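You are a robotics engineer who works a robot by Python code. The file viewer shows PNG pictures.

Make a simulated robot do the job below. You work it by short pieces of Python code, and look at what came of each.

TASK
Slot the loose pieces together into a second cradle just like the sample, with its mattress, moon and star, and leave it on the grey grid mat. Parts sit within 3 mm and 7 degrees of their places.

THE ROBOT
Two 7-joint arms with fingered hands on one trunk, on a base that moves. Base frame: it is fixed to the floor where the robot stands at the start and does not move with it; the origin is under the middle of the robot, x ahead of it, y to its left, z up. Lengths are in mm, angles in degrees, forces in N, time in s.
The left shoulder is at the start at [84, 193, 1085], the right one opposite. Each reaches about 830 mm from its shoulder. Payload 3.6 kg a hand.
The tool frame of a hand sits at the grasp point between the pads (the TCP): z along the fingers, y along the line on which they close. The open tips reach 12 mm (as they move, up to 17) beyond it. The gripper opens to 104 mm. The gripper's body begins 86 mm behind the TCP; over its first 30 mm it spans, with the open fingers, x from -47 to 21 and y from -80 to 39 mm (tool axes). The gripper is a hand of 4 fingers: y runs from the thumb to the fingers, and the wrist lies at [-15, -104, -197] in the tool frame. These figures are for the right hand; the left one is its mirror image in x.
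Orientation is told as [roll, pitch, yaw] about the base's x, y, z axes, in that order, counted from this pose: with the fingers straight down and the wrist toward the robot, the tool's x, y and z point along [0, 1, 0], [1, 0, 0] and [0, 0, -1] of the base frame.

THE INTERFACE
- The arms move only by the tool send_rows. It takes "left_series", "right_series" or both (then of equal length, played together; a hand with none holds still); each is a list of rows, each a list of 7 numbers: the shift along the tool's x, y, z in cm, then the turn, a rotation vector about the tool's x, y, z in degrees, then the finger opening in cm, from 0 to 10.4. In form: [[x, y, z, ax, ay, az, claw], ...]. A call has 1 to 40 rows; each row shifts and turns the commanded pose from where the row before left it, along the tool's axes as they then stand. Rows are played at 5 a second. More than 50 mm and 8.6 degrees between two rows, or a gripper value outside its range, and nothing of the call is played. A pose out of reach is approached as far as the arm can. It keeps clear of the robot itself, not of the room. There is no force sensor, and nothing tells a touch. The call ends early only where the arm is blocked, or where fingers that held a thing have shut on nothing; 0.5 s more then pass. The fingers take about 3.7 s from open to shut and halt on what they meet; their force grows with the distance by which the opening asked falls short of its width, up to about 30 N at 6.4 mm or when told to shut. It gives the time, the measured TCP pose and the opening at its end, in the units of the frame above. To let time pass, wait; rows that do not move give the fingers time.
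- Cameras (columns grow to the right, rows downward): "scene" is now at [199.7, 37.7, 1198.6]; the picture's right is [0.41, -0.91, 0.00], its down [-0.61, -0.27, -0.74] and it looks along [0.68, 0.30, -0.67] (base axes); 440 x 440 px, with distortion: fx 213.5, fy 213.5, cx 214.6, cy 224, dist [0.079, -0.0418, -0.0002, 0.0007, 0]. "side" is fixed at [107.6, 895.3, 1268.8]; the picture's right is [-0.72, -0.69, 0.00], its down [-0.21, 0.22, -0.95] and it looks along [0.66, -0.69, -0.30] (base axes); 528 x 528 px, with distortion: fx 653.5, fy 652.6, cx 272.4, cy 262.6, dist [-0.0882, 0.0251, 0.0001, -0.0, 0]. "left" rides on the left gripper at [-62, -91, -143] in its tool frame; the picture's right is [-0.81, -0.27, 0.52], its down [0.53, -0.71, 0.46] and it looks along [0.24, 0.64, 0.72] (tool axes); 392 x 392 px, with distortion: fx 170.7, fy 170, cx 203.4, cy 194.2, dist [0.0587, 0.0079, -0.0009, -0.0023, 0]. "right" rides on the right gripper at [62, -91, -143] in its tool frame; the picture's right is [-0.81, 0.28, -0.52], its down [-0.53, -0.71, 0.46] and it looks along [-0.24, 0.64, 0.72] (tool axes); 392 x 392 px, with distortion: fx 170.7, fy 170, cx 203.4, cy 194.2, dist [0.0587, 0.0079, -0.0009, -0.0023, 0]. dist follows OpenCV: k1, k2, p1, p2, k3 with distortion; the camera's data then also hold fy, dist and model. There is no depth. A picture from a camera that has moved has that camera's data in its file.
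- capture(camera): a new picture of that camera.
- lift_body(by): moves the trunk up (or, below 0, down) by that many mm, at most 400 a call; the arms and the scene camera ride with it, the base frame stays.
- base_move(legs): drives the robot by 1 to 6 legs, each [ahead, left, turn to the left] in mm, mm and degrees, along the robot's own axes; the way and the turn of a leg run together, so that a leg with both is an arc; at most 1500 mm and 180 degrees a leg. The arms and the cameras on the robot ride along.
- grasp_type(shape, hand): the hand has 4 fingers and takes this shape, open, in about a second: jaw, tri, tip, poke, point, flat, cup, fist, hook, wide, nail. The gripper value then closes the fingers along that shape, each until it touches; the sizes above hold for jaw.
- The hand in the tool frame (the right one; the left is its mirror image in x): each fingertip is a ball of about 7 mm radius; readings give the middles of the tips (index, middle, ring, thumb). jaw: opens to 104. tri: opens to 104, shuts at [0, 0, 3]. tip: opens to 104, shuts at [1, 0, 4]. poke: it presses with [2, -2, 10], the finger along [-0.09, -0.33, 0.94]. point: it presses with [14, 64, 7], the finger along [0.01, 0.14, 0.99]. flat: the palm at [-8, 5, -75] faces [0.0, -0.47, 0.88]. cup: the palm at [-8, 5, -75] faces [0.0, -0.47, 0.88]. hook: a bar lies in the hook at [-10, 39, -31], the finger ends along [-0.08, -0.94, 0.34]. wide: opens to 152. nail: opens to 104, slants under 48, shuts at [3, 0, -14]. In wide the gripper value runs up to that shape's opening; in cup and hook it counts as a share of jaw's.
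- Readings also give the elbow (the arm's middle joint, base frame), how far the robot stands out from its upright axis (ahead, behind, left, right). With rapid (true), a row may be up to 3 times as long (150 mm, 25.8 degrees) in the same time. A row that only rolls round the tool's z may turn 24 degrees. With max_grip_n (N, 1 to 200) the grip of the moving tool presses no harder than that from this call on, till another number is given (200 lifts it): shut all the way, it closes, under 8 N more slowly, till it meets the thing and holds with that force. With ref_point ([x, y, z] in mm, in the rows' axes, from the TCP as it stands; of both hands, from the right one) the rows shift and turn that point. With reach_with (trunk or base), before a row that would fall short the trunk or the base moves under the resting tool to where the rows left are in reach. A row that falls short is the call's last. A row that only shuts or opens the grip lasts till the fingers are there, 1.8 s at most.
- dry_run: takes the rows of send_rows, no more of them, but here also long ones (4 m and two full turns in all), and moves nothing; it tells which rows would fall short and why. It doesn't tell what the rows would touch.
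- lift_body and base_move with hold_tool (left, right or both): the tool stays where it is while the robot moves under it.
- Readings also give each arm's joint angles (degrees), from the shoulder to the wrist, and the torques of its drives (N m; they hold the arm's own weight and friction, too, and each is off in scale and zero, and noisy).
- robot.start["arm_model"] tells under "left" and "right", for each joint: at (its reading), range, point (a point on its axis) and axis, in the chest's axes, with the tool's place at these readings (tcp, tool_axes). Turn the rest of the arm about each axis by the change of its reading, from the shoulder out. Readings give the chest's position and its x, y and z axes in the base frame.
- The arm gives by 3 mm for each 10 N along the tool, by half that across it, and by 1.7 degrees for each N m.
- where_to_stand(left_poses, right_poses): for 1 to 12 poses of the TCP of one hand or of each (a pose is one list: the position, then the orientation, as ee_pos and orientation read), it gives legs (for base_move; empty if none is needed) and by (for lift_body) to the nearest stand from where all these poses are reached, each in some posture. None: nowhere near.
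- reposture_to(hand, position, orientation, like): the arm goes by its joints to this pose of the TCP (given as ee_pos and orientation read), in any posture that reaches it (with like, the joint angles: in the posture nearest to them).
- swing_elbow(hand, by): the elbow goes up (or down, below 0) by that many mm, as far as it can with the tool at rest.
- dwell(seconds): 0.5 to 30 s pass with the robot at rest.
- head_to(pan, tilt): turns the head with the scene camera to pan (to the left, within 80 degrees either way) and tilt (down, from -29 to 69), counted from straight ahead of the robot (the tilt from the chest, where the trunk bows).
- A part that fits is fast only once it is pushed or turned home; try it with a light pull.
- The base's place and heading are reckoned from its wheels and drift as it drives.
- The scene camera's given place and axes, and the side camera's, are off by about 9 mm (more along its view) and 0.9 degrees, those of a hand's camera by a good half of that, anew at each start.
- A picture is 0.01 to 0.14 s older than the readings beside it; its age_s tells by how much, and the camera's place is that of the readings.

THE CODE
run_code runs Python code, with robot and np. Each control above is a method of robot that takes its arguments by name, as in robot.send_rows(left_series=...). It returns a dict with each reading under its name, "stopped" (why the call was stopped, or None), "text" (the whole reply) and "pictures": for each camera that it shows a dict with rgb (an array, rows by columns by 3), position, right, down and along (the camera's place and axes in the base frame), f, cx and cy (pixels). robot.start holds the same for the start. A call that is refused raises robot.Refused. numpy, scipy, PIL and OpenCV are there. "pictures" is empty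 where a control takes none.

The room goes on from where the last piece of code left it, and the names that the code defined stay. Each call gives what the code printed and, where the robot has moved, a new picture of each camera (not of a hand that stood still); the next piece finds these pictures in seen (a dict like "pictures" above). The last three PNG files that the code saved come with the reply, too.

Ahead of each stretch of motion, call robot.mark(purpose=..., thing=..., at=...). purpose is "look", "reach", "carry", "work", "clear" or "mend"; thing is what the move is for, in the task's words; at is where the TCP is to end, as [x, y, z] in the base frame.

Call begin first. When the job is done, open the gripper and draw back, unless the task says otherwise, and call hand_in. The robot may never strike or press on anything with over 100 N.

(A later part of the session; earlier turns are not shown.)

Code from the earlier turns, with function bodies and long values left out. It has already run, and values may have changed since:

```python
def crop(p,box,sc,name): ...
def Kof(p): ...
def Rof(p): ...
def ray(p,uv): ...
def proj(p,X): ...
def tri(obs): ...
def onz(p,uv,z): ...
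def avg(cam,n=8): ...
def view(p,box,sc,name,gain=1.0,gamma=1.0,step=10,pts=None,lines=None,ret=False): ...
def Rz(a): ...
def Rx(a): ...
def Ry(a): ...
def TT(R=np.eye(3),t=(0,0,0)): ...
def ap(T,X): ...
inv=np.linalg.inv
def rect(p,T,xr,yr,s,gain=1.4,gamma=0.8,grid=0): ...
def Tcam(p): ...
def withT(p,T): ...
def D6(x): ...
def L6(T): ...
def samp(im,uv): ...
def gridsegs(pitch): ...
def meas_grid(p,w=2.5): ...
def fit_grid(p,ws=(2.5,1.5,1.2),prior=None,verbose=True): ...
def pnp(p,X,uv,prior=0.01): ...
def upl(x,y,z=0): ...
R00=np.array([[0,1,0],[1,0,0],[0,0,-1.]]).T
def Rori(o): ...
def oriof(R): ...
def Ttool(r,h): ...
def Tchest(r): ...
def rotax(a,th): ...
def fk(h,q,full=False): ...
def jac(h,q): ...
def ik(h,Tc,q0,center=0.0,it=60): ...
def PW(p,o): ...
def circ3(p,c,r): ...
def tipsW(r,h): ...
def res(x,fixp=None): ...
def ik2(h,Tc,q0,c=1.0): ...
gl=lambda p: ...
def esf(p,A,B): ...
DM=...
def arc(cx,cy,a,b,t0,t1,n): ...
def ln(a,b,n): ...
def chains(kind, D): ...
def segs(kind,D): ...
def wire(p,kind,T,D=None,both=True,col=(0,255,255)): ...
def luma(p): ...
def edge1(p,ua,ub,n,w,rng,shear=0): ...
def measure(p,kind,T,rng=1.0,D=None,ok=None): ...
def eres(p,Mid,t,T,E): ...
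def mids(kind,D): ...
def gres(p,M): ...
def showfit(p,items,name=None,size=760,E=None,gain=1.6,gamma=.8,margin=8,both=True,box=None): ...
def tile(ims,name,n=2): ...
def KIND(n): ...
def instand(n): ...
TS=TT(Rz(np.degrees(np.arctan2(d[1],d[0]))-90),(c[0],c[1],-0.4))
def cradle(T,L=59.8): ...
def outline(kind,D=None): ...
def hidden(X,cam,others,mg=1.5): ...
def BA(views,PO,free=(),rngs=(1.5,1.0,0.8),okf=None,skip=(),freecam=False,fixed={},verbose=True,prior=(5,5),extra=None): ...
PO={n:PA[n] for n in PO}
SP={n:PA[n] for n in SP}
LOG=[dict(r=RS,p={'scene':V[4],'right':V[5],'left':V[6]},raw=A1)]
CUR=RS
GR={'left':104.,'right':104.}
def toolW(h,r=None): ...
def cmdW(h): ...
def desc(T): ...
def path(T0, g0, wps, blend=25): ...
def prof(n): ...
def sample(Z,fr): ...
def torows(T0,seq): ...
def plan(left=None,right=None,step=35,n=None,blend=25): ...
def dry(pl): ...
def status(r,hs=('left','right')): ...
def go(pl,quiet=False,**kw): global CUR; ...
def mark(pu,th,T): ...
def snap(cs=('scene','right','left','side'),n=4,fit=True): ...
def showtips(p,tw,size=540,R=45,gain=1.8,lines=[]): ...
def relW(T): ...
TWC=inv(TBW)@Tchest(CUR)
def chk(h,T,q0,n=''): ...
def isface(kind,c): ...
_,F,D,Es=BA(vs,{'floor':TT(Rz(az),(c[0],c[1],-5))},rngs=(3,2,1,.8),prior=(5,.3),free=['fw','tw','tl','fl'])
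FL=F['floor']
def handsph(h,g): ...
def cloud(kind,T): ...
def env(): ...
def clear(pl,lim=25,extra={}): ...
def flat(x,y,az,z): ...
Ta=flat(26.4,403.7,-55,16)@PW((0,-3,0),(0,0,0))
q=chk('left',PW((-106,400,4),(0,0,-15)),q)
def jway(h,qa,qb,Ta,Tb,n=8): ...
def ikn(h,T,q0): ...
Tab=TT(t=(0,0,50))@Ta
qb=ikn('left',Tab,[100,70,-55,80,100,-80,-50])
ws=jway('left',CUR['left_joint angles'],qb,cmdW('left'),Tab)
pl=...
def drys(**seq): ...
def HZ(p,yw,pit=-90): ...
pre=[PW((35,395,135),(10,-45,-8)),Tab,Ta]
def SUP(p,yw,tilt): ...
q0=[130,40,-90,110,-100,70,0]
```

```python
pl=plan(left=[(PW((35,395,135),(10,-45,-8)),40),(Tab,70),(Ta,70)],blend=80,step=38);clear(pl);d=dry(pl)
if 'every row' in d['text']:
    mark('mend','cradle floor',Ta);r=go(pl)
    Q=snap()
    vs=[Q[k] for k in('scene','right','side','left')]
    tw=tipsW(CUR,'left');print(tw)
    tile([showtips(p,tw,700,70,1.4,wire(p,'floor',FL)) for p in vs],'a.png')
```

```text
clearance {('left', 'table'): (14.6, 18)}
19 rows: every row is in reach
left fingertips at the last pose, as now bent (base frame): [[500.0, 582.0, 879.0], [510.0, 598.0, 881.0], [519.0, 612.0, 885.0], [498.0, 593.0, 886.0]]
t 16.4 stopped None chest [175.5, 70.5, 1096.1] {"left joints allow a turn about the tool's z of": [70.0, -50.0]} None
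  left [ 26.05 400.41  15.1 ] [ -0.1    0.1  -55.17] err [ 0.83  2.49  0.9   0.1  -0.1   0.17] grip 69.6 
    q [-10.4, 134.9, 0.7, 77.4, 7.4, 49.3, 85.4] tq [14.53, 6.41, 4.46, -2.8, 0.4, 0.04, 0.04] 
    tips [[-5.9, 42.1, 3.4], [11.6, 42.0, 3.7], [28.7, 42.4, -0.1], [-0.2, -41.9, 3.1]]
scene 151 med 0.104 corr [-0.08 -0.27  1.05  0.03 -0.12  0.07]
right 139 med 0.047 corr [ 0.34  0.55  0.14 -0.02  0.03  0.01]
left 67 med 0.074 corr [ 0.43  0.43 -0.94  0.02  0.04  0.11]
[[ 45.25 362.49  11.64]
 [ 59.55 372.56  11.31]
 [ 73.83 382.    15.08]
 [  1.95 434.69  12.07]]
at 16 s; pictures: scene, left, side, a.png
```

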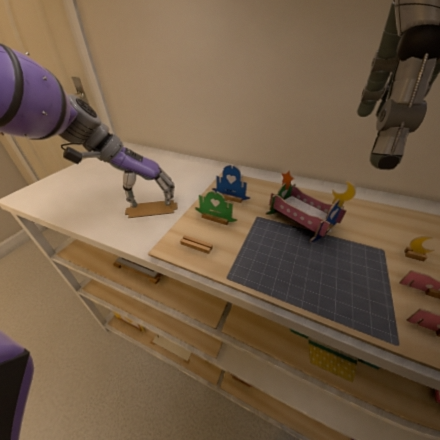

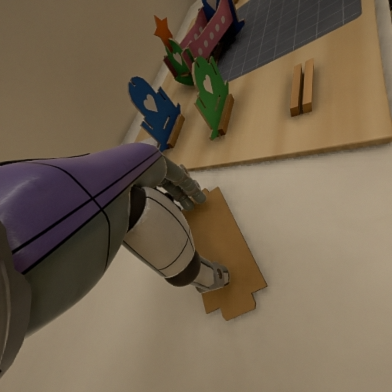

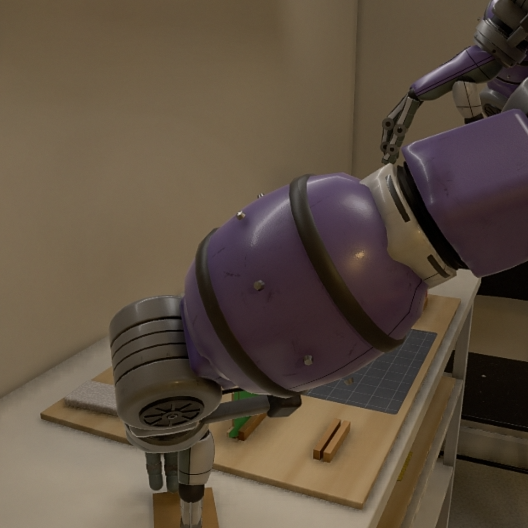

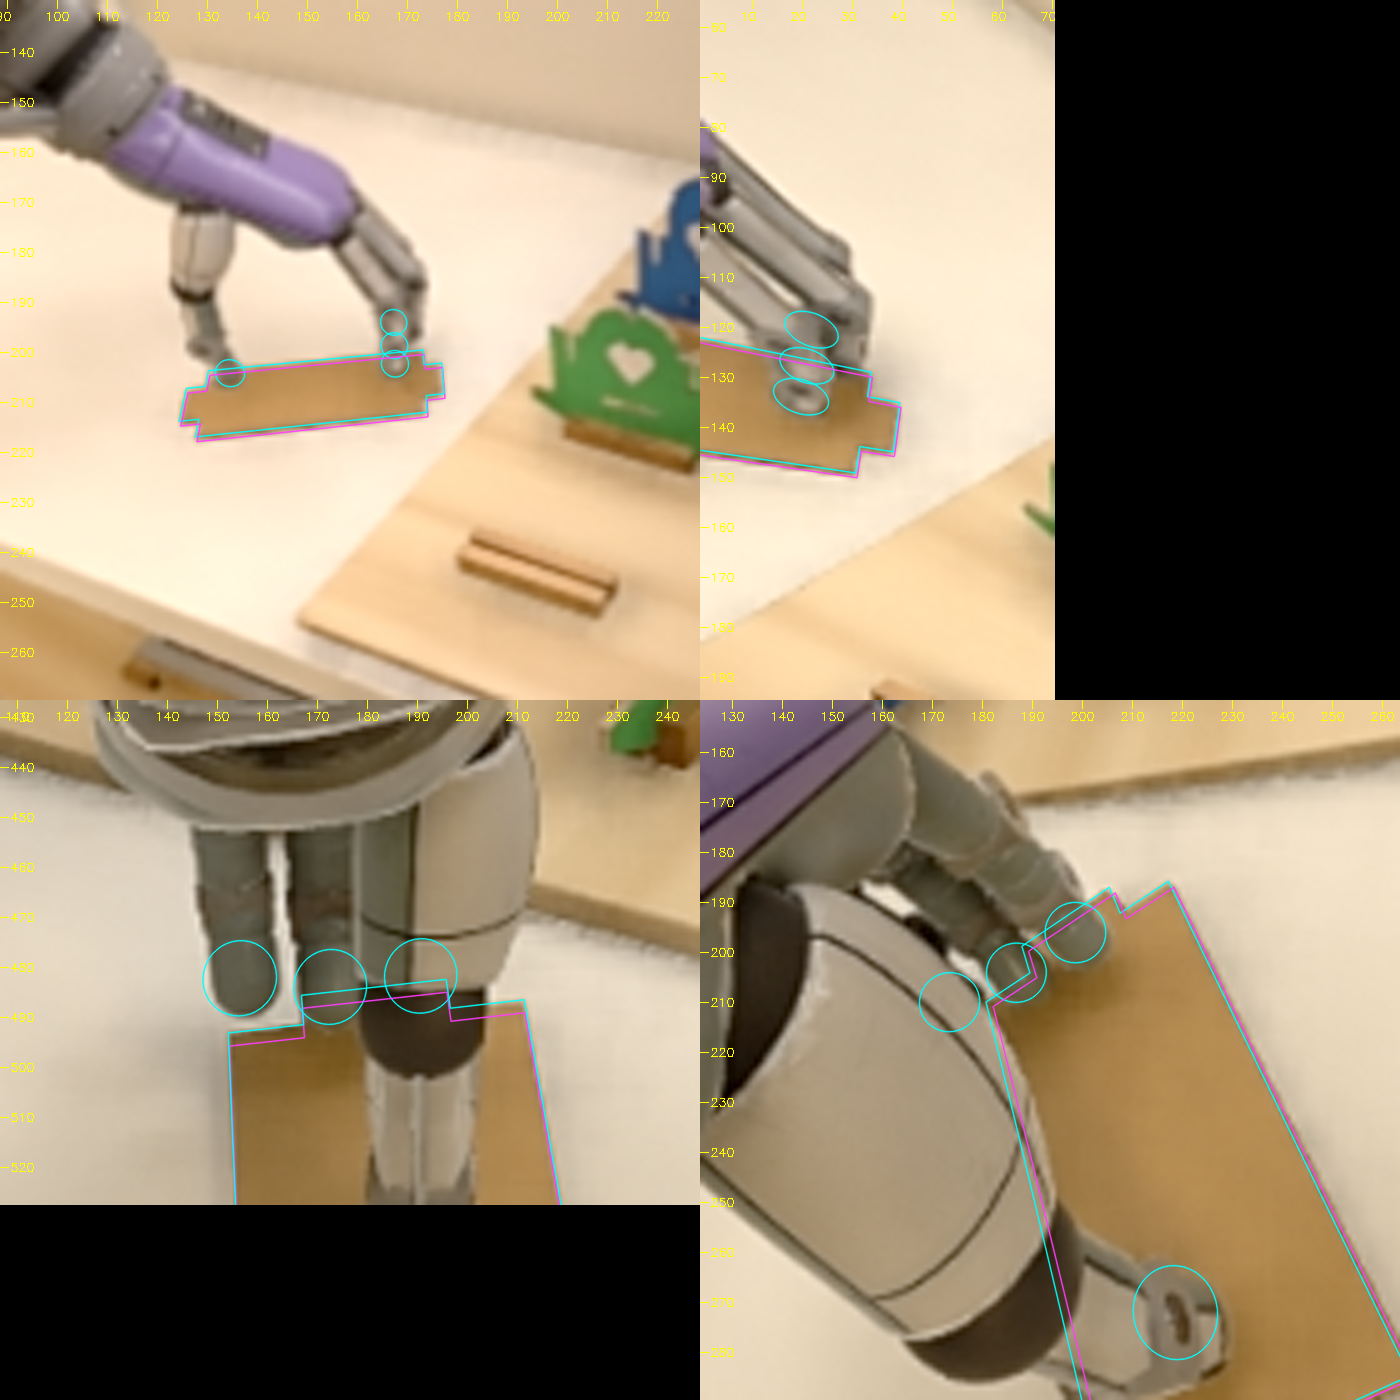

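```python
Tp=TT(t=(0,0,-13.5))@Ta
for yw,y in((-10,365),(-25,385),(-35,400)):
    print(yw)
    Te=PW((-106,y,2.5),(0,0,yw))
    drys(left=[Tp,Te,TT(t=(0,0,30))@Te,HZ((-175,y+25,40),yw,-45),HZ((-200,y+25,0),yw),HZ((-140,y+10,-8),yw),HZ((-140,y+10,60),yw),HZ((-60,300,170),yw),HZ((-10,80,170),-30)])
    drys(left=[Tp,Te,TT(t=(0,0,30))@Te,HZ((-175,y+25,40),yw,-45),HZ((-200,y+25,0),yw),HZ((-140,y+10,-8),yw),HZ((-140,y+10,60),yw),HZ((-60,300,170),yw),HZ((-10,80,170),-30),PW((48,225,130),(0,0,0)),PW((-87,-70,50),(-15,0,0)),PW((150,225,150),(0,0,-90))])
```

```text
-10
    every row is in reach
    left hand would fall short: row 11, 12 (row 11: the arm would meet the other arm; short by 76.0 mm and 3.0 degrees; no clear posture reaches the last pose from here; it does with the base 100.0 mm ahead and 0.0 to the left; it does with the tool turned by [27.0, -13.0, 0.0] degrees about the base axes; with reach_with the robot looks for a place from which the rows are in reach)
-25
    every row is in reach
    left hand would fall short: row 10, 11, 12 (row 10: joint 3, 4, 5 at its end (1 is at the shoulder); short by 93.0 mm and 54.0 degrees; no clear posture reaches the last pose from here; it does with the base 100.0 mm ahead and 0.0 to the left; it does with the tool turned by [27.0, -13.0, 0.0] degrees about the base axes; with reach_with the robot looks for a place from which the rows are in reach
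-35
    every row is in reach
    left hand would fall short: row 11, 12 (row 11: the arm would meet the other arm; short by 77.0 mm and 3.0 degrees; no clear posture reaches the last pose from here; it does with the base 100.0 mm ahead and 0.0 to the left; it does with the tool turned by [27.0, -13.0, 0.0] degrees about the base axes; with reach_with the robot looks for a place from which the rows are in reach)
at 16 s; pictures: scene, side
```

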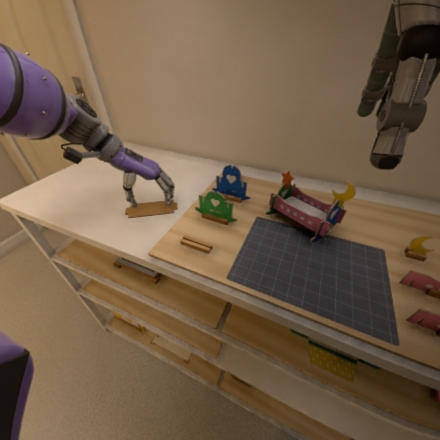

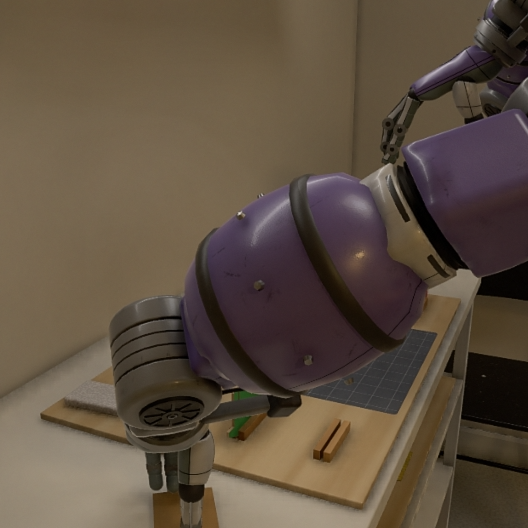

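```python
Te=PW((-106,365,2.5),(0,0,-10));Tmid=PW((-53,380.5,2.5),(0,0,-28))
mark('mend','cradle floor',Te)
r=go(plan(left=[(Tp,None)],n=3))
r=go(plan(left=[(Tmid,None)],step=16))
Q=snap()
Fg=toolW('left')@inv(toolW('left',LOG[-2]['r']))@FL;Fg=flat(Fg[0,3],Fg[1,3],np.degrees(np.arctan2(Fg[1,0],Fg[0,0])),-8.1)
tile([showfit(Q[k],[('floor',Fg)],size=700,gain=1.2,margin=25) for k in('scene','left')],'a.png')
```

```text
t 17.5 stopped None chest [175.0, 70.1, 1096.2] {"left joints allow a turn about the tool's z of": [70.0, -50.0]} None
  left [ 25.7  400.32   6.  ] [  0.1   -0.3  -55.17] err [ 0.49  2.37 -3.5  -0.3   0.1   0.17] grip 69.2 
    q [-11.9, 134.3, 1.5, 77.3, 7.8, 48.2, 84.3] tq [10.61, 5.53, 3.18, -2.27, -0.22, -0.18, 0.0] 
    tips [[-5.9, 42.1, 3.4], [11.1, 41.0, 4.6], [28.7, 42.4, -0.1], [-0.5, -43.5, 2.5]]
t 20.4 stopped None chest [175.2, 70.1, 1096.1] {"left joints allow a turn about the tool's z of": [360.0, -180.0]} None
  left [-50.04 379.59   5.4 ] [  0.4   -0.7  -28.17] err [ 0.58  3.04 -2.9  -0.7   0.4   0.17] grip 70.8 
    q [13.6, 134.4, -18.7, 112.8, 13.9, 14.3, 95.8] tq [6.47, 6.92, 1.69, 0.09, -0.36, 0.26, 0.02] 
    tips [[-5.9, 42.1, 3.4], [11.0, 44.2, 3.9], [27.7, 43.5, -0.1], [-0.5, -43.5, 2.5]]
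scene 151 med 0.106 corr [-0.22 -0.3   1.12  0.02 -0.11  0.07]
right 141 med 0.052 corr [ 0.18  0.55  0.14 -0.01  0.04 -0.  ]
left 33 med 0.045 corr [-0.08  0.73 -0.22 -0.1  -0.07  0.02]
at 20 s; pictures: scene, left, side, a.png
```

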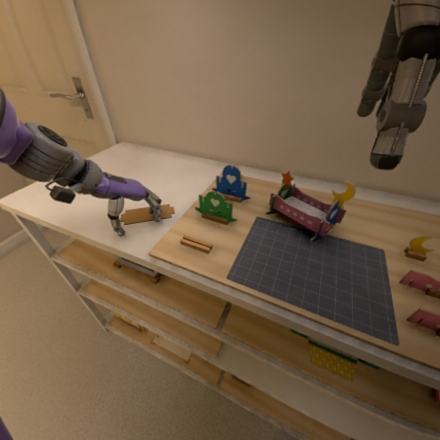

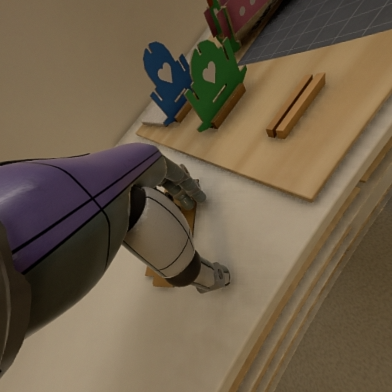

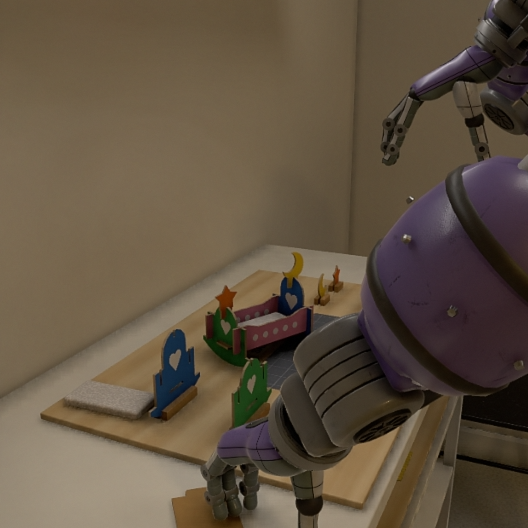

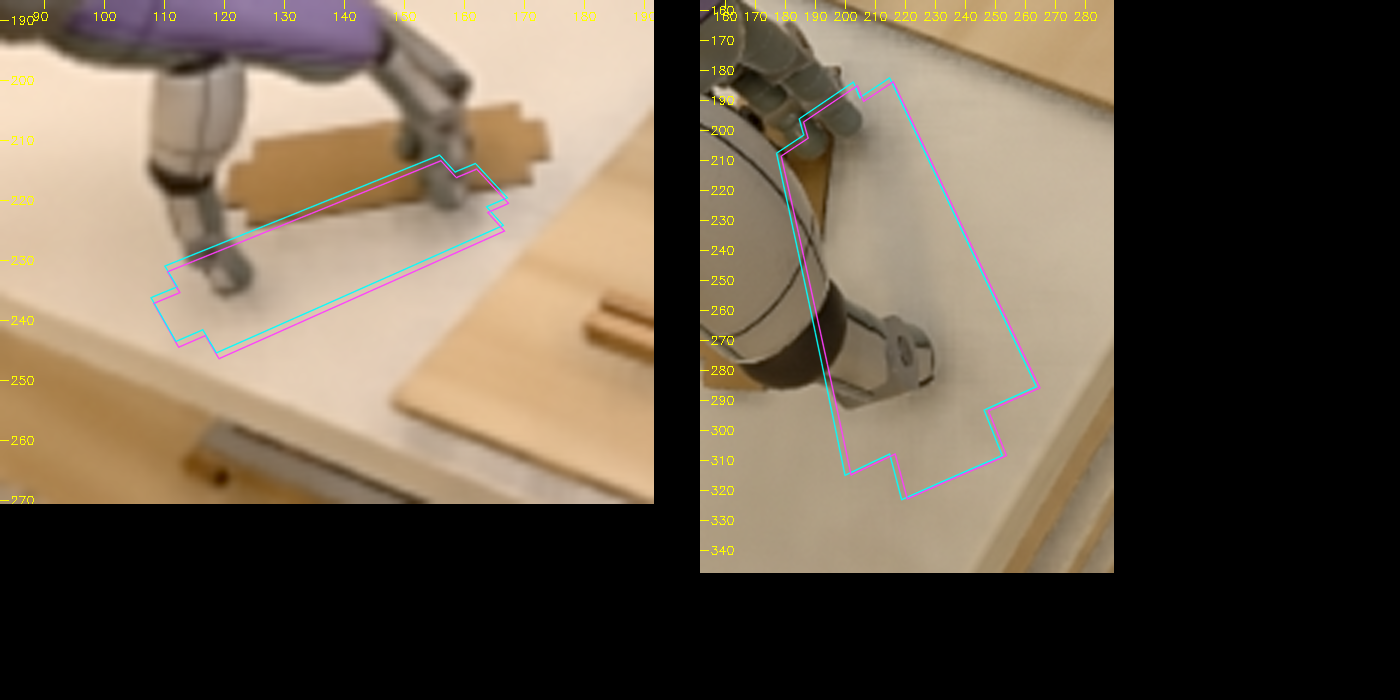

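```python
c4=onz(Q['scene'],[(125,210.3),(169,203.7),(171.3,216.8),(123.7,223.3)],-6.6)
c=c4.mean(0);d=c4[1]+c4[2]-c4[0]-c4[3];az=np.degrees(np.arctan2(d[1],d[0]));print(c,az)
vs=[Q['scene'],Q['right'],Q['side'],Q['left']]
_,F,D,Es=BA(vs,{'floor':flat(c[0],c[1],az,-8.1)},rngs=(2,1,.8),prior=(5,1));print(L6(F['floor']))
P3=LOG[-2]['p'];_,F0,D,_=BA([P3['scene'],P3['right'],P3['side'],P3['left']],{'floor':FL,**PO},rngs=(1.2,.8),freecam=True,okf=lambda n:None if n=='floor' else instand(n));print(L6(F0['floor']))
FL=F['floor']
tw=tipsW(CUR,'left');print(tw)
tile([showfit(p,[('floor',FL)],E=Es.get((j,'floor')),size=600,gain=1.2) for j,p in enumerate(vs)],'a.png')
view(Q['side'],(190,460,280,528),12,'b.png',1.8,.7,lines=[circ3(Q['side'],t,7) for t in tw])
```

```text
[  2.77 398.15  -6.6 ] -51.52462848781658
n 61 med 0.64
floor [  3.28 398.99  -8.33] sd [0.09 0.21 0.17 0.2  0.15 0.2 ] [(28, 0.6), (10, 1.1), (8, 0.7), (9, 0.8)]
[  3.28 398.99  -8.33  -0.62  -0.2  -51.74]
n 813 med 0.47
floor [ 26.03 404.24  -7.44] sd [0.19 0.15 0.22 0.15 0.14 0.09] [(33, 0.6), (10, 0.5), (15, 0.8), (25, 0.6)]
blue [147.87 225.02  -0.57] sd [0.21 0.17 0.18 0.15 0.11 0.16] [(38, 0.6), (40, 0.7), 0, (50, 0.5)]
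green [ 47.59 224.61  -0.13] sd [0.2  0.15 0.13 0.13 0.08 0.19] [(31, 0.6), (35, 0.4), (7, 0.5), (41, 0.7)]
railA [  22.24 -222.44   -0.32] sd [2.51 2.77 2.73 1.1  1.78 1.87] [(13, 0.3), 0, 0, 0]
railB [ -52.76 -221.91    0.92] sd [1.9  3.04 1.57 0.66 0.75 0.67] [(8, 0.3), (9, 0.3), 0, 0]
[ 26.03 404.24  -7.44  -0.2    0.3  -55.12]
[[-15.67 354.51   2.47]
 [ -5.83 368.42   2.12]
 [  1.38 383.47   6.22]
 [-88.59 399.68   2.37]]
at 20 s; pictures: a.png, b.png
```

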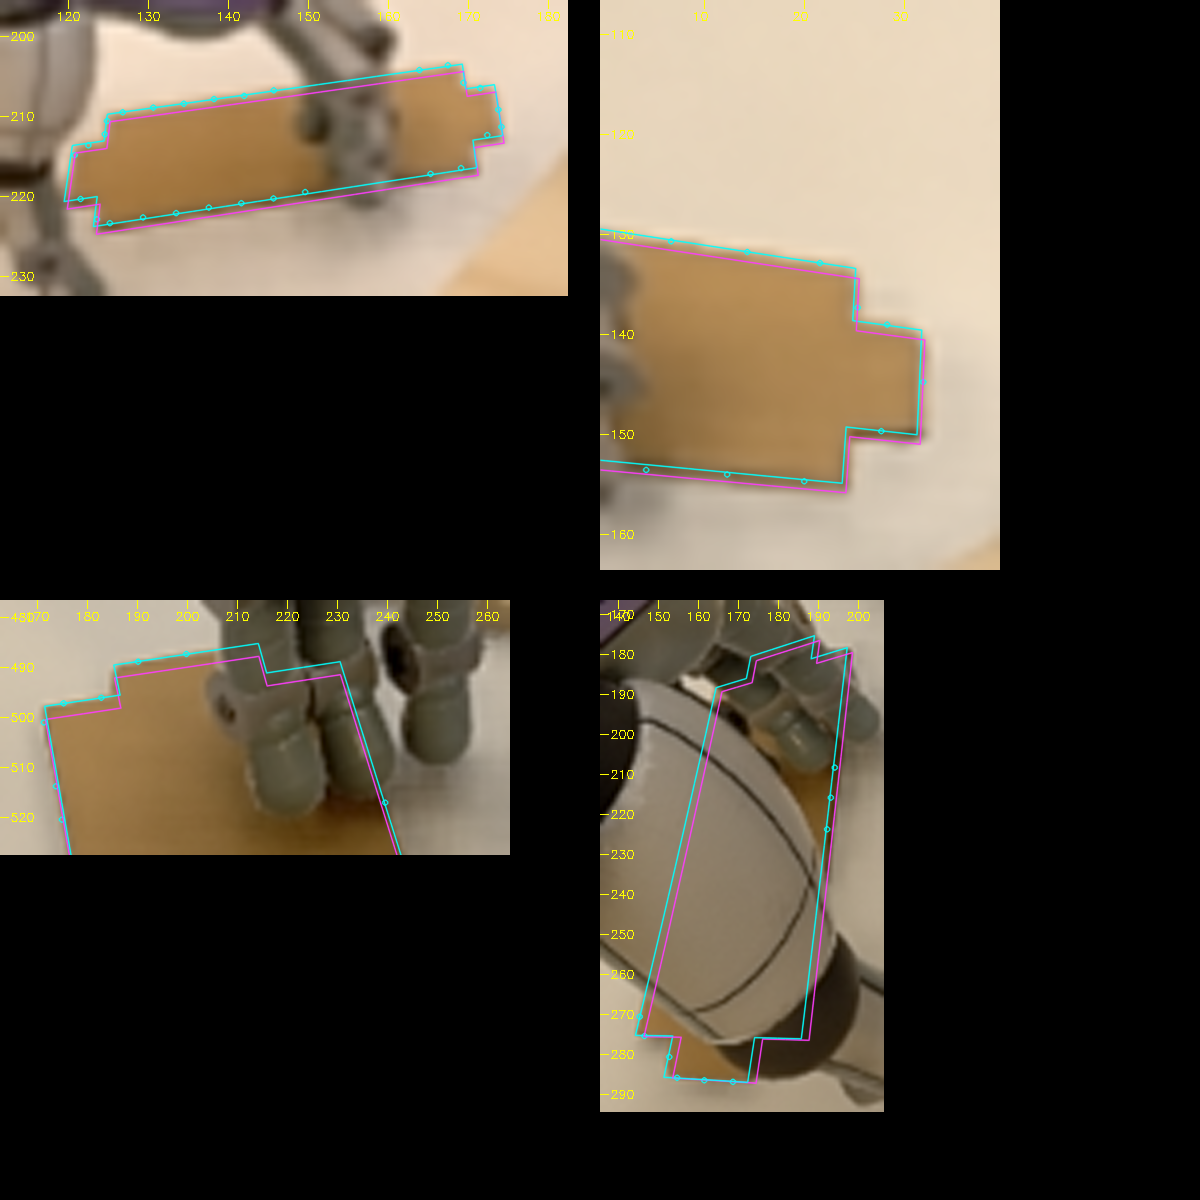

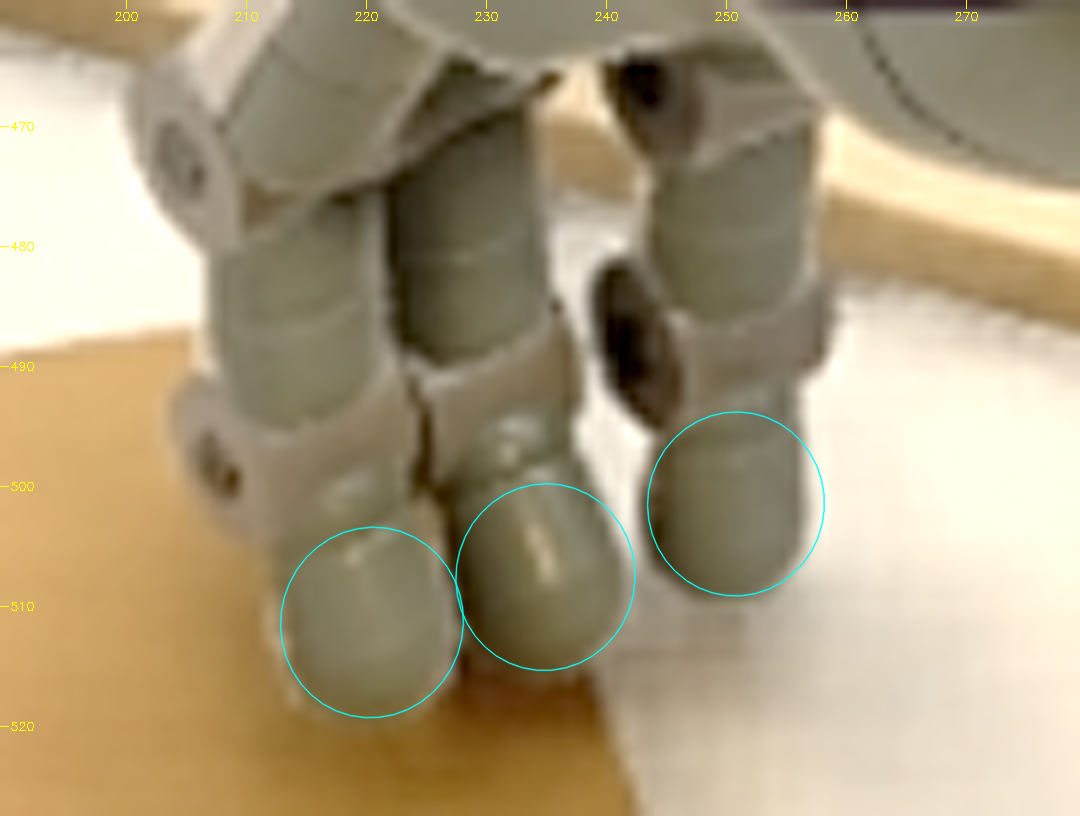

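```python
FL=flat(3.1,399.2,-51.8,-7.5)
Tup=PW((-52,425,35),(0,8,-40))
mark('mend','cradle floor',Tup)
pl=plan(left=[(TT(t=(0,0,18))@cmdW('left'),None,2),(Tup,None)],blend=15);clear(pl);d=dry(pl)
if 'every row' in d['text']:
    r=go(pl)
    CUR=r=robot.grasp_type(shape='flat',hand='left');status(r,['left']);GR['left']=104
    Q=snap()
    tw=tipsW(CUR,'left');print(tw)
    tile([showtips(Q[k],tw,700,70,1.4,wire(Q[k],'floor',FL)) for k in Q],'a.png')
```

```text
clearance {('left', 'table'): (5.1, 0)}
6 rows: every row is in reach
left fingertips at the last pose, as now bent (base frame): [[457.0, 568.0, 893.0], [465.0, 583.0, 893.0], [470.0, 599.0, 897.0], [381.0, 603.0, 906.0]]
t 21.9 stopped None chest [175.5, 70.7, 1095.6] {"left joints allow a turn about the tool's z of": [330.0, -30.0]} None
  left [-52.09 423.59  33.9 ] [  0.3    8.   -39.77] err [-1.14  0.98  0.97  0.    0.27 -0.23] grip 70.1 
    q [11.0, 137.9, -17.9, 98.5, 0.3, 36.0, 101.4] tq [10.53, 9.05, 4.73, -3.26, 0.09, -0.04, 0.13] 
    tips [[-5.9, 42.1, 3.4], [11.7, 41.8, 4.8], [27.7, 43.5, -0.1], [-0.5, -43.5, 2.5]]
t 22.8 stopped None chest [175.5, 70.6, 1095.6] {} None
  left [-52.   423.24  33.9 ] [  0.1    8.   -39.57] err [-1.35  1.27  0.93  0.    0.04 -0.43] grip 95.8 
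    q [11.0, 138.0, -17.9, 98.6, 0.4, 35.9, 101.3] tq [11.52, 9.12, 4.44, -3.16, 0.33, -0.12, 0.11] 
    tips [[-10.8, 91.2, -18.9], [11.3, 100.4, -14.1], [31.6, 90.5, -17.7], [-46.4, 53.3, -46.1]]
scene 151 med 0.099 corr [-0.4  -0.21  1.28  0.03 -0.07  0.07]
right 139 med 0.049 corr [ 0.21  0.49  0.16 -0.02  0.04 -0.  ]
[[ 12.74 355.68  39.9 ]
 [ 33.33 367.34  33.91]
 [ 39.09 388.91  38.89]
 [-35.99 349.7   72.05]]
at 23 s; pictures: scene, left, side, a.png
```

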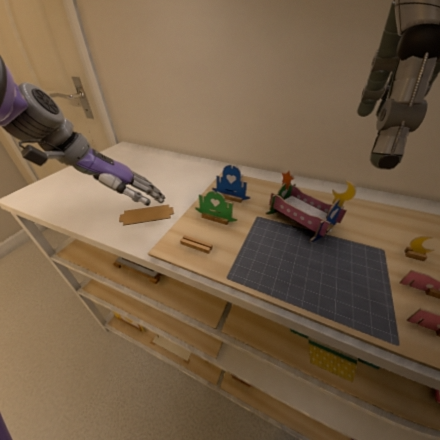

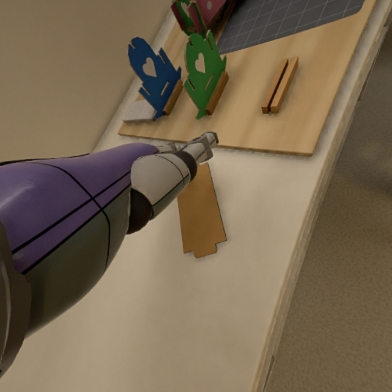

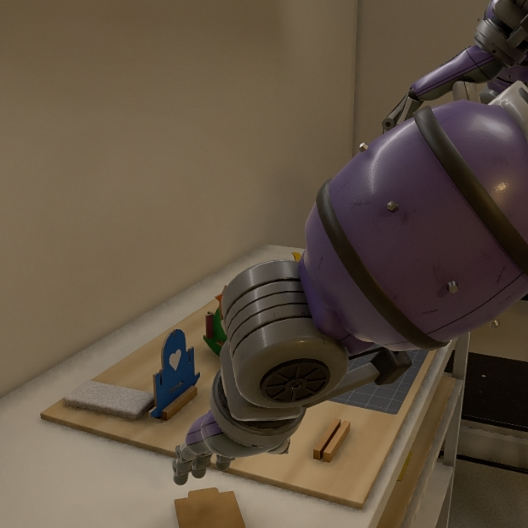

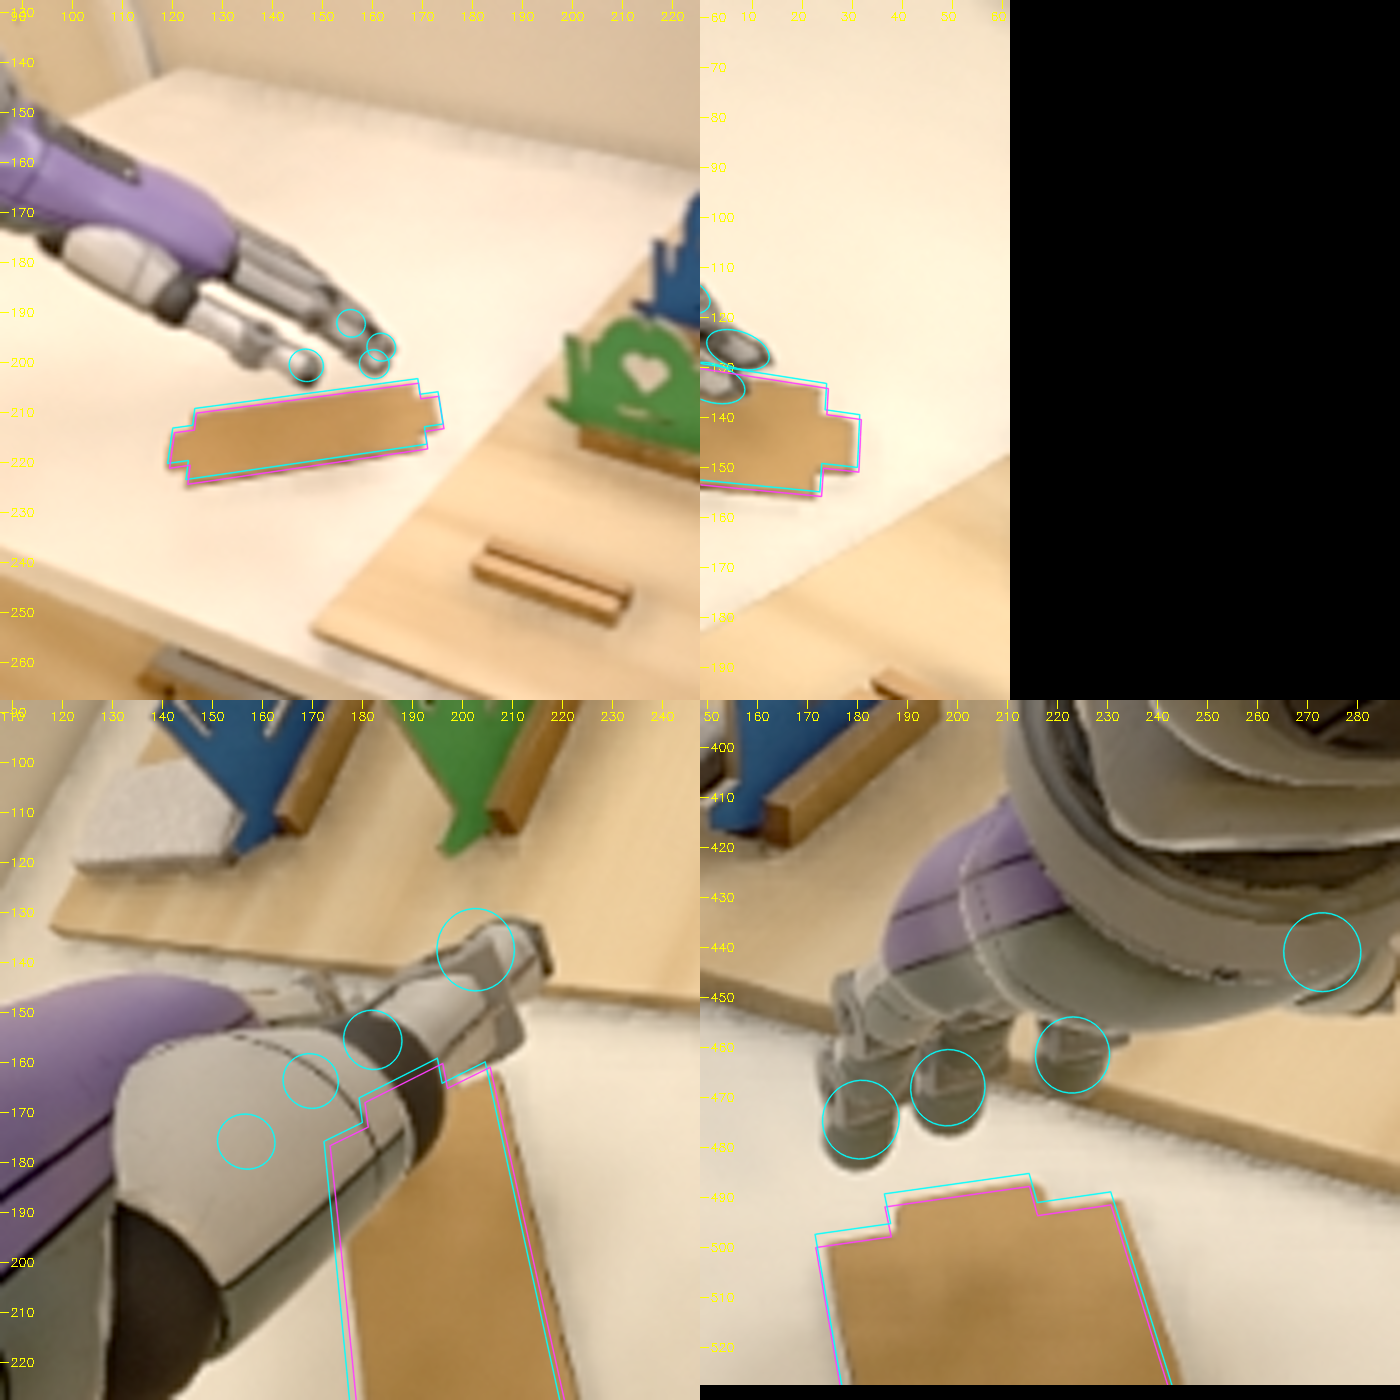

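```python
tp=np.array(CUR['left_fingertips']);ref=(tp[1]+tp[2])/2
def onpad(x,y,z,yaw):
    R=Rori((-10,0,yaw));return TT(R,np.array([x,y,z])-R@ref)
T1=onpad(2,399,-1.0,-55);print(ap(T1,tp))
T2=onpad(-60,388,-1.0,-45);T3=onpad(-107,380,-1.0,-38)
drys(left=[T1,T2,T3])
mark('mend','cradle floor',T3)
r=go(plan(left=[(TT(t=(0,0,18))@T1,None),(T1,None,2)],blend=15,step=25))
r=go(plan(left=[(T2,None)],step=16))
Q=snap()
Fg=T2@inv(T1)@FL
tile([showfit(Q[k],[('floor',Fg)],size=700,gain=1.2,margin=25) for k in('scene','left')],'a.png')
```

```text
[[-26.03 384.56   7.55]
 [ -3.6  389.03  -1.01]
 [  7.6  408.97  -0.99]
 [-72.62 398.21  40.52]]
    every row is in reach
t 25.1 stopped None chest [175.4, 70.6, 1095.6] {"left joints allow a turn about the tool's z of": [300.0, -70.0]} None
  left [-72.86 462.64 -14.1 ] [ -9.7   -0.1  -54.97] err [-0.72  0.38  1.31 -0.1   0.3  -0.01] grip 95.8 
    q [-3.0, 121.8, -8.0, 77.6, -1.6, 60.6, 85.1] tq [11.72, 9.88, 4.79, -2.26, 0.39, 0.2, 0.07] 
    tips [[-12.4, 95.6, -24.7], [10.6, 104.0, -17.6], [33.2, 96.9, -23.9], [-39.7, 57.1, -47.6]]
t 27.1 stopped None chest [175.4, 70.6, 1095.6] {"left joints allow a turn about the tool's z of": [300.0, -240.0]} None
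  left [-144.96  437.22  -14.5 ] [ -9.8    0.   -45.07] err [-1.09  0.57  1.78  0.01  0.2   0.07] grip 95.8 
    q [24.3, 123.4, -35.0, 102.0, -0.2, 44.8, 86.6] tq [8.37, 12.74, 5.1, -1.2, 0.37, 0.33, 0.08] 
    tips [[-12.4, 95.6, -24.7], [10.9, 106.7, -19.3], [33.2, 96.9, -23.9], [-39.7, 57.1, -47.6]]
scene 151 med 0.101 corr [-0.46 -0.12  1.13  0.04 -0.07  0.06]
right 139 med 0.052 corr [ 0.32  0.66  0.02 -0.01  0.02  0.01]
left 104 med 0.082 corr [-0.36  1.51 -0.52  0.02 -0.03  0.01]
at 27 s; pictures: scene, left, side, a.png
```

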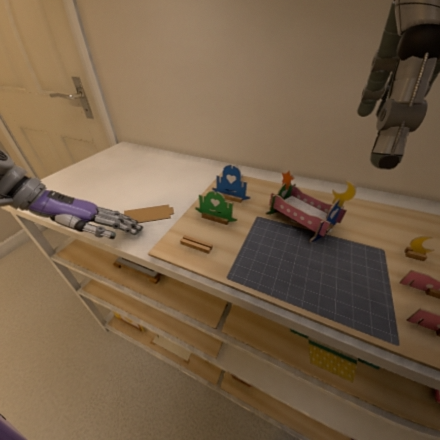

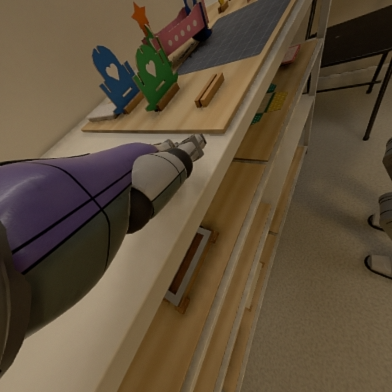

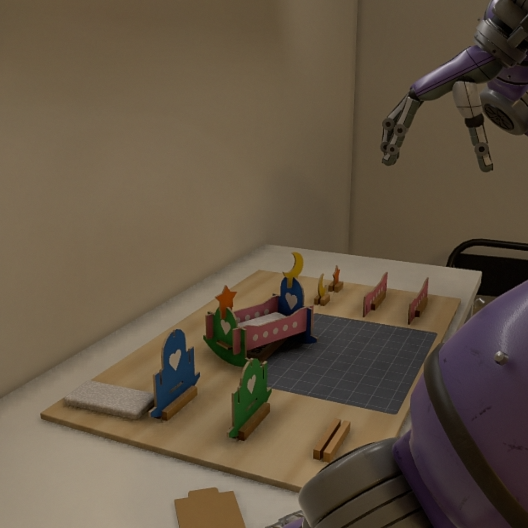

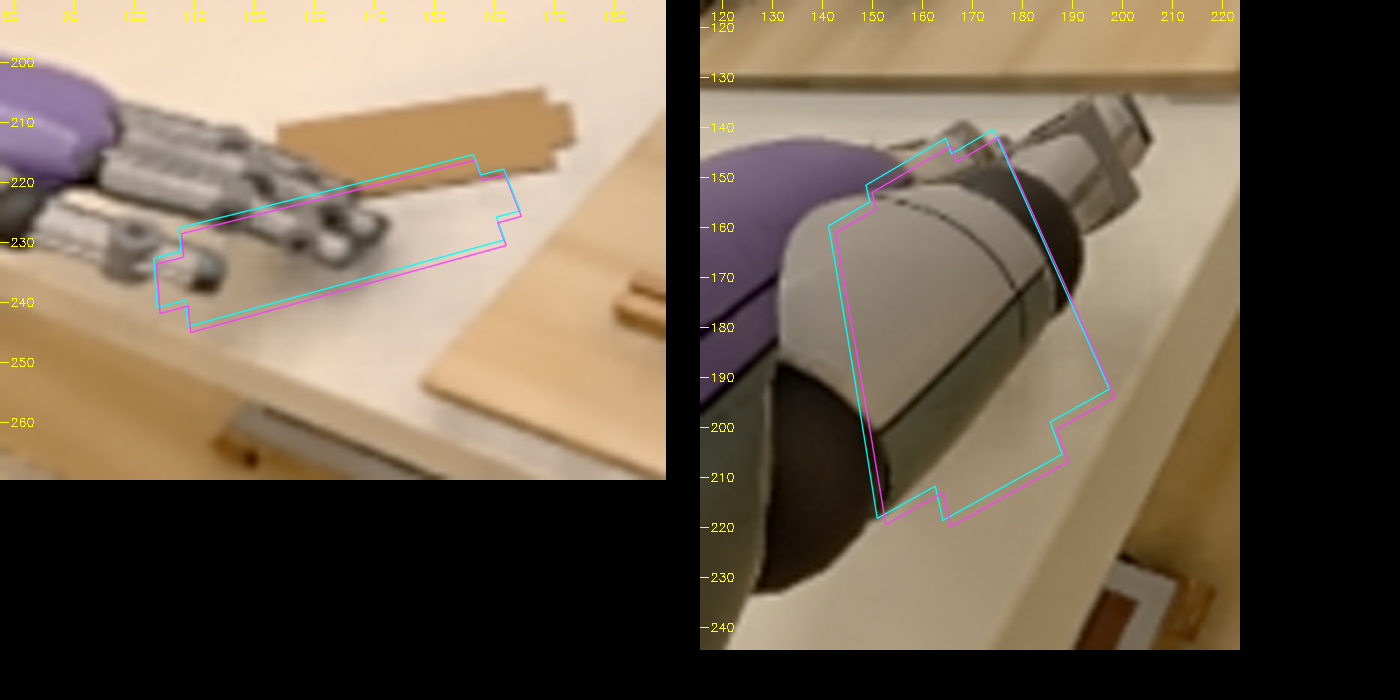

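```python
vs=[Q['scene'],Q['right'],Q['side']]
_,F,D,Es=BA(vs,{'floor':flat(1.5,398.5,-52,-7.8)},rngs=(2,1,.8),prior=(5,1));print(L6(F['floor']))
tp=np.array(CUR['left_fingertips']);ref=(tp[1]+tp[2])/2
def onpad(x,y,z,yaw):
    R=Rori((-12.5,5,yaw));return TT(R,np.array([x,y,z])-R@ref)
T1=onpad(1,399,-2.5,-55);print(ap(T1,tp))
T2=onpad(-30,393,-2.5,-50);T3=onpad(-107,380,-2.5,-38)
pl=plan(left=[(TT(t=(5,0,16))@cmdW('left'),None,2),(TT(t=(0,0,18))@T1,None),(T1,None,2)],blend=18,step=25);d=dry(pl)
mark('mend','cradle floor',T1)
r=go(pl);print(tipsW(CUR,'left'))
```

```text
n 42 med 0.4
floor [  0.25 398.98  -8.12] sd [0.19 0.12 0.12 0.22 0.17 0.22] [(22, 0.4), (8, 0.9), (6, 0.3)]
[  0.25 398.98  -8.12  -0.82   0.48 -51.4 ]
[[-29.02 384.4    8.48]
 [ -5.52 388.46  -2.76]
 [  7.52 409.54  -2.24]
 [-67.38 401.36  40.  ]]
9 rows: every row is in reach
left fingertips at the last pose, as now bent (base frame): [[456.0, 557.0, 876.0], [476.0, 569.0, 865.0], [482.0, 593.0, 866.0], [414.0, 560.0, 907.0]]
t 29.4 stopped None chest [175.2, 70.5, 1095.7] {"left joints allow a turn about the tool's z of": [300.0, -60.0]} None
  left [-79.12 468.04  -9.8 ] [-12.1    4.4  -54.77] err [ 0.14  0.32 -0.14 -0.64  0.38 -0.1 ] grip 95.8 
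    q [-4.4, 125.1, -8.9, 76.3, -2.2, 62.6, 88.2] tq [10.94, 9.09, 3.91, -1.88, 0.06, 0.01, 0.1] 
    tips [[-12.4, 95.6, -24.7], [9.8, 107.1, -20.9], [33.0, 98.2, -24.9], [-39.7, 57.1, -47.6]]
[[-28.63 384.49   9.54]
 [ -5.3  387.71   0.31]
 [  8.75 408.59   0.04]
 [-67.41 401.46  40.52]]
at 29 s; pictures: scene, left, side
```

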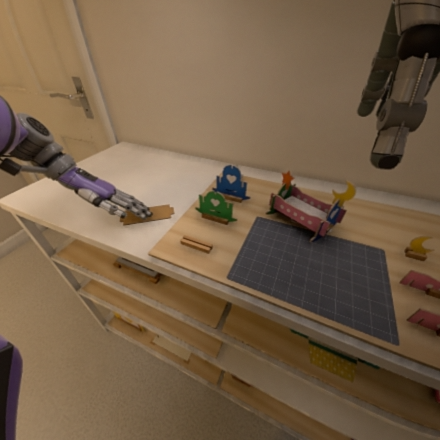

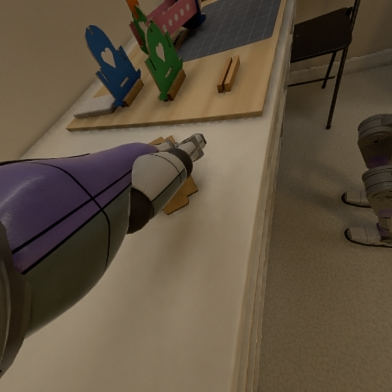

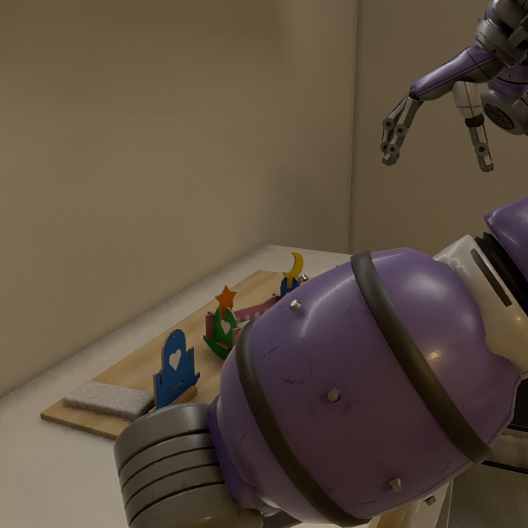

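```python
FL=flat(0.3,399,-51.4,-8.0)
T2=onpad(-35,393,-4,-50);T3=onpad(-107,380,-4,-38)
mark('mend','cradle floor',T3)
r=go(plan(left=[(TT(t=(-1,0,-1.5))@T1,None),(T2,None)],step=14,blend=2));print(tipsW(CUR,'left'))
Q=snap()
Fg=TT(t=(0,0,1.5))@T2@inv(T1)@FL
tile([showfit(Q[k],[('floor',Fg)],size=700,gain=1.2,margin=25) for k in('scene','left')],'a.png')
```

```text
t 31.1 stopped None chest [175.4, 70.3, 1095.6] {"left joints allow a turn about the tool's z of": [310.0, -60.0]} None
  left [-118.64  453.47  -11.2 ] [-12.1    4.1  -49.67] err [ 0.89  2.72 -0.63 -0.95  0.37 -0.13] grip 95.8 
    q [10.9, 124.3, -22.4, 90.6, -3.0, 53.7, 90.2] tq [7.48, 11.18, 2.49, -1.43, -0.58, 0.31, 0.05] 
    tips [[-12.4, 95.6, -24.7], [10.6, 106.1, -20.0], [32.1, 97.1, -24.1], [-39.7, 57.1, -47.6]]
[[ -60.98  374.83    8.65]
 [ -38.24  381.27   -1.5 ]
 [ -27.4   402.31   -1.35]
 [-101.22  388.4    39.44]]
scene 151 med 0.099 corr [-0.16 -0.25  1.03  0.04 -0.12  0.07]
right 139 med 0.048 corr [ 0.13  0.56  0.19 -0.02  0.03 -0.  ]
left 93 med 0.081 corr [-0.07  1.55  0.01  0.01 -0.04  0.14]
at 31 s; pictures: scene, left, side, a.png
```

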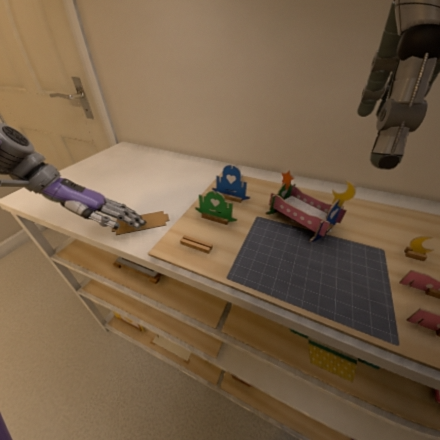

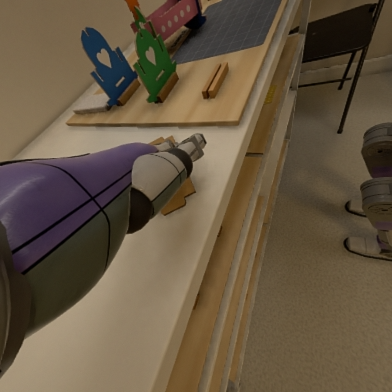

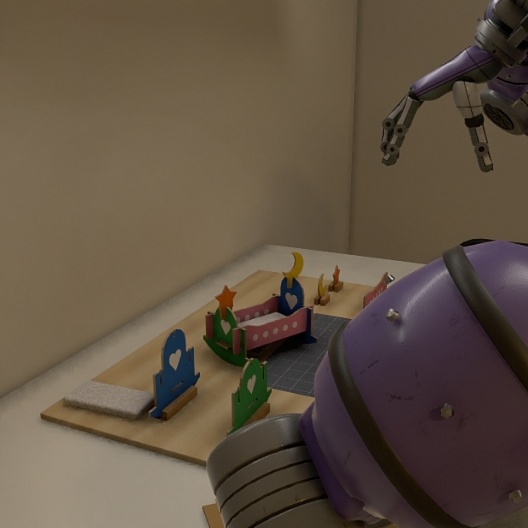

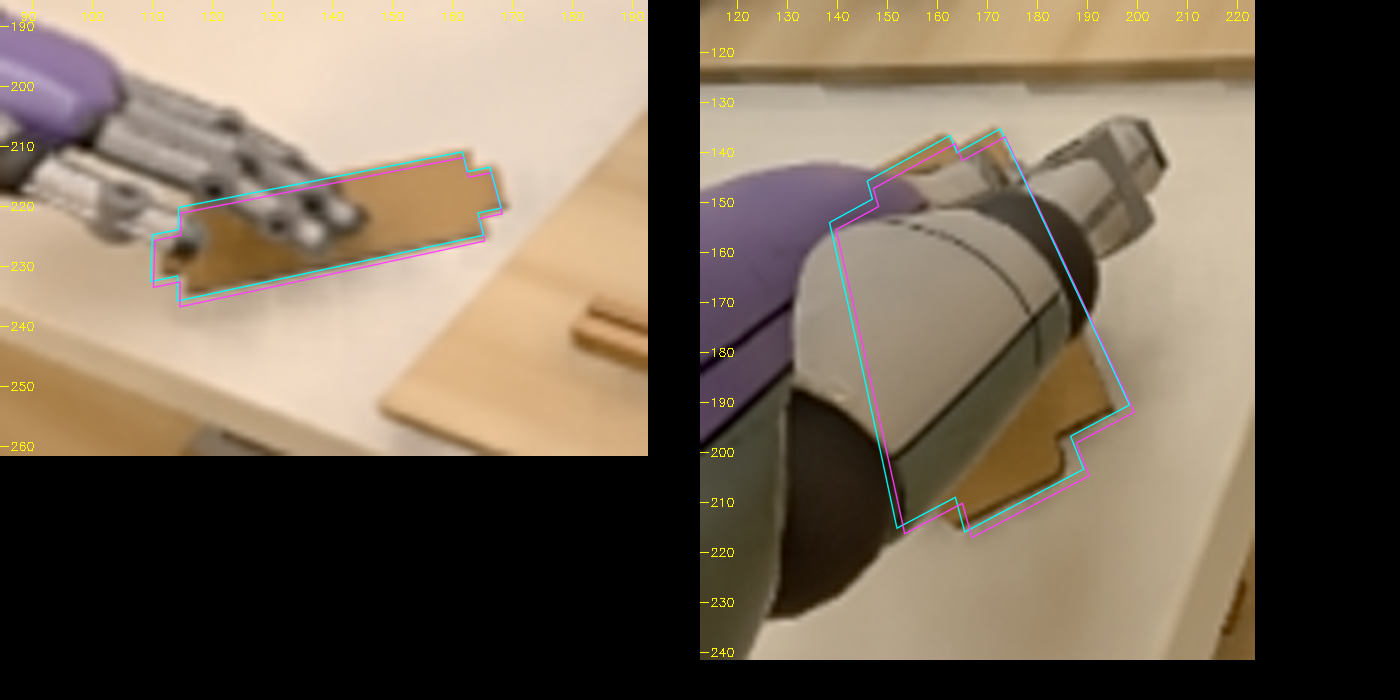

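```python
T3=onpad(-107,376,-3.7,-28)
pl=plan(left=[(T3,None)],step=16);d=dry(pl)
if 'every row' in d['text']:
    r=go(pl);print(tipsW(CUR,'left'))
    Q=snap()
    Fg=TT(t=(3,-1,1.2))@T3@inv(T1)@FL
    vs=[Q['scene'],Q['right'],Q['left']]
    _,F,D,Es=BA(vs,{'floor':Fg},rngs=(3,2,1,.8),prior=(5,2));print(L6(F['floor']))
    tile([showfit(Q[k],[('floor',F['floor'])],size=700,gain=1.2,margin=25) for k in('scene','left')],'a.png')
```

```text
10 rows: every row is in reach
left fingertips at the last pose, as now bent (base frame): [[375.0, 492.0, 875.0], [388.0, 511.0, 865.0], [382.0, 534.0, 865.0], [336.0, 475.0, 906.0]]
t 33.5 stopped None chest [175.4, 70.4, 1095.6] {"left joints allow a turn about the tool's z of": [320.0, -210.0]} None
  left [-208.27  400.95  -10.3 ] [-12.4    3.9  -28.07] err [ 0.47  1.63 -1.05 -1.06  0.11  0.31] grip 95.8 
    q [38.0, 133.0, -52.0, 123.5, 6.5, 28.3, 92.1] tq [2.49, 10.57, 2.71, -0.19, -0.31, 0.36, 0.14] 
    tips [[-12.4, 95.6, -24.7], [10.8, 106.4, -18.8], [33.0, 96.7, -24.4], [-39.7, 57.1, -47.6]]
[[-125.7   349.2     9.92]
 [-106.78  363.35   -1.53]
 [-104.5   388.08   -0.17]
 [-168.14  347.19   40.7 ]]
scene 151 med 0.109 corr [-0.2  -0.3   1.    0.03 -0.11  0.07]
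right 140 med 0.051 corr [ 0.14  0.71  0.11 -0.01  0.05  0.  ]
left 77 med 0.099 corr [ 0.86  0.41  0.17 -0.1  -0.19  0.06]
n 41 med 0.47
floor [-104.02  375.2    -7.21] sd [0.2  0.21 0.24 0.27 0.17 0.17] [(25, 0.5), 0, (10, 0.6)]
[-104.02  375.2    -7.21   -0.63    0.36  -32.24]
at 34 s; pictures: scene, left, side, a.png
```

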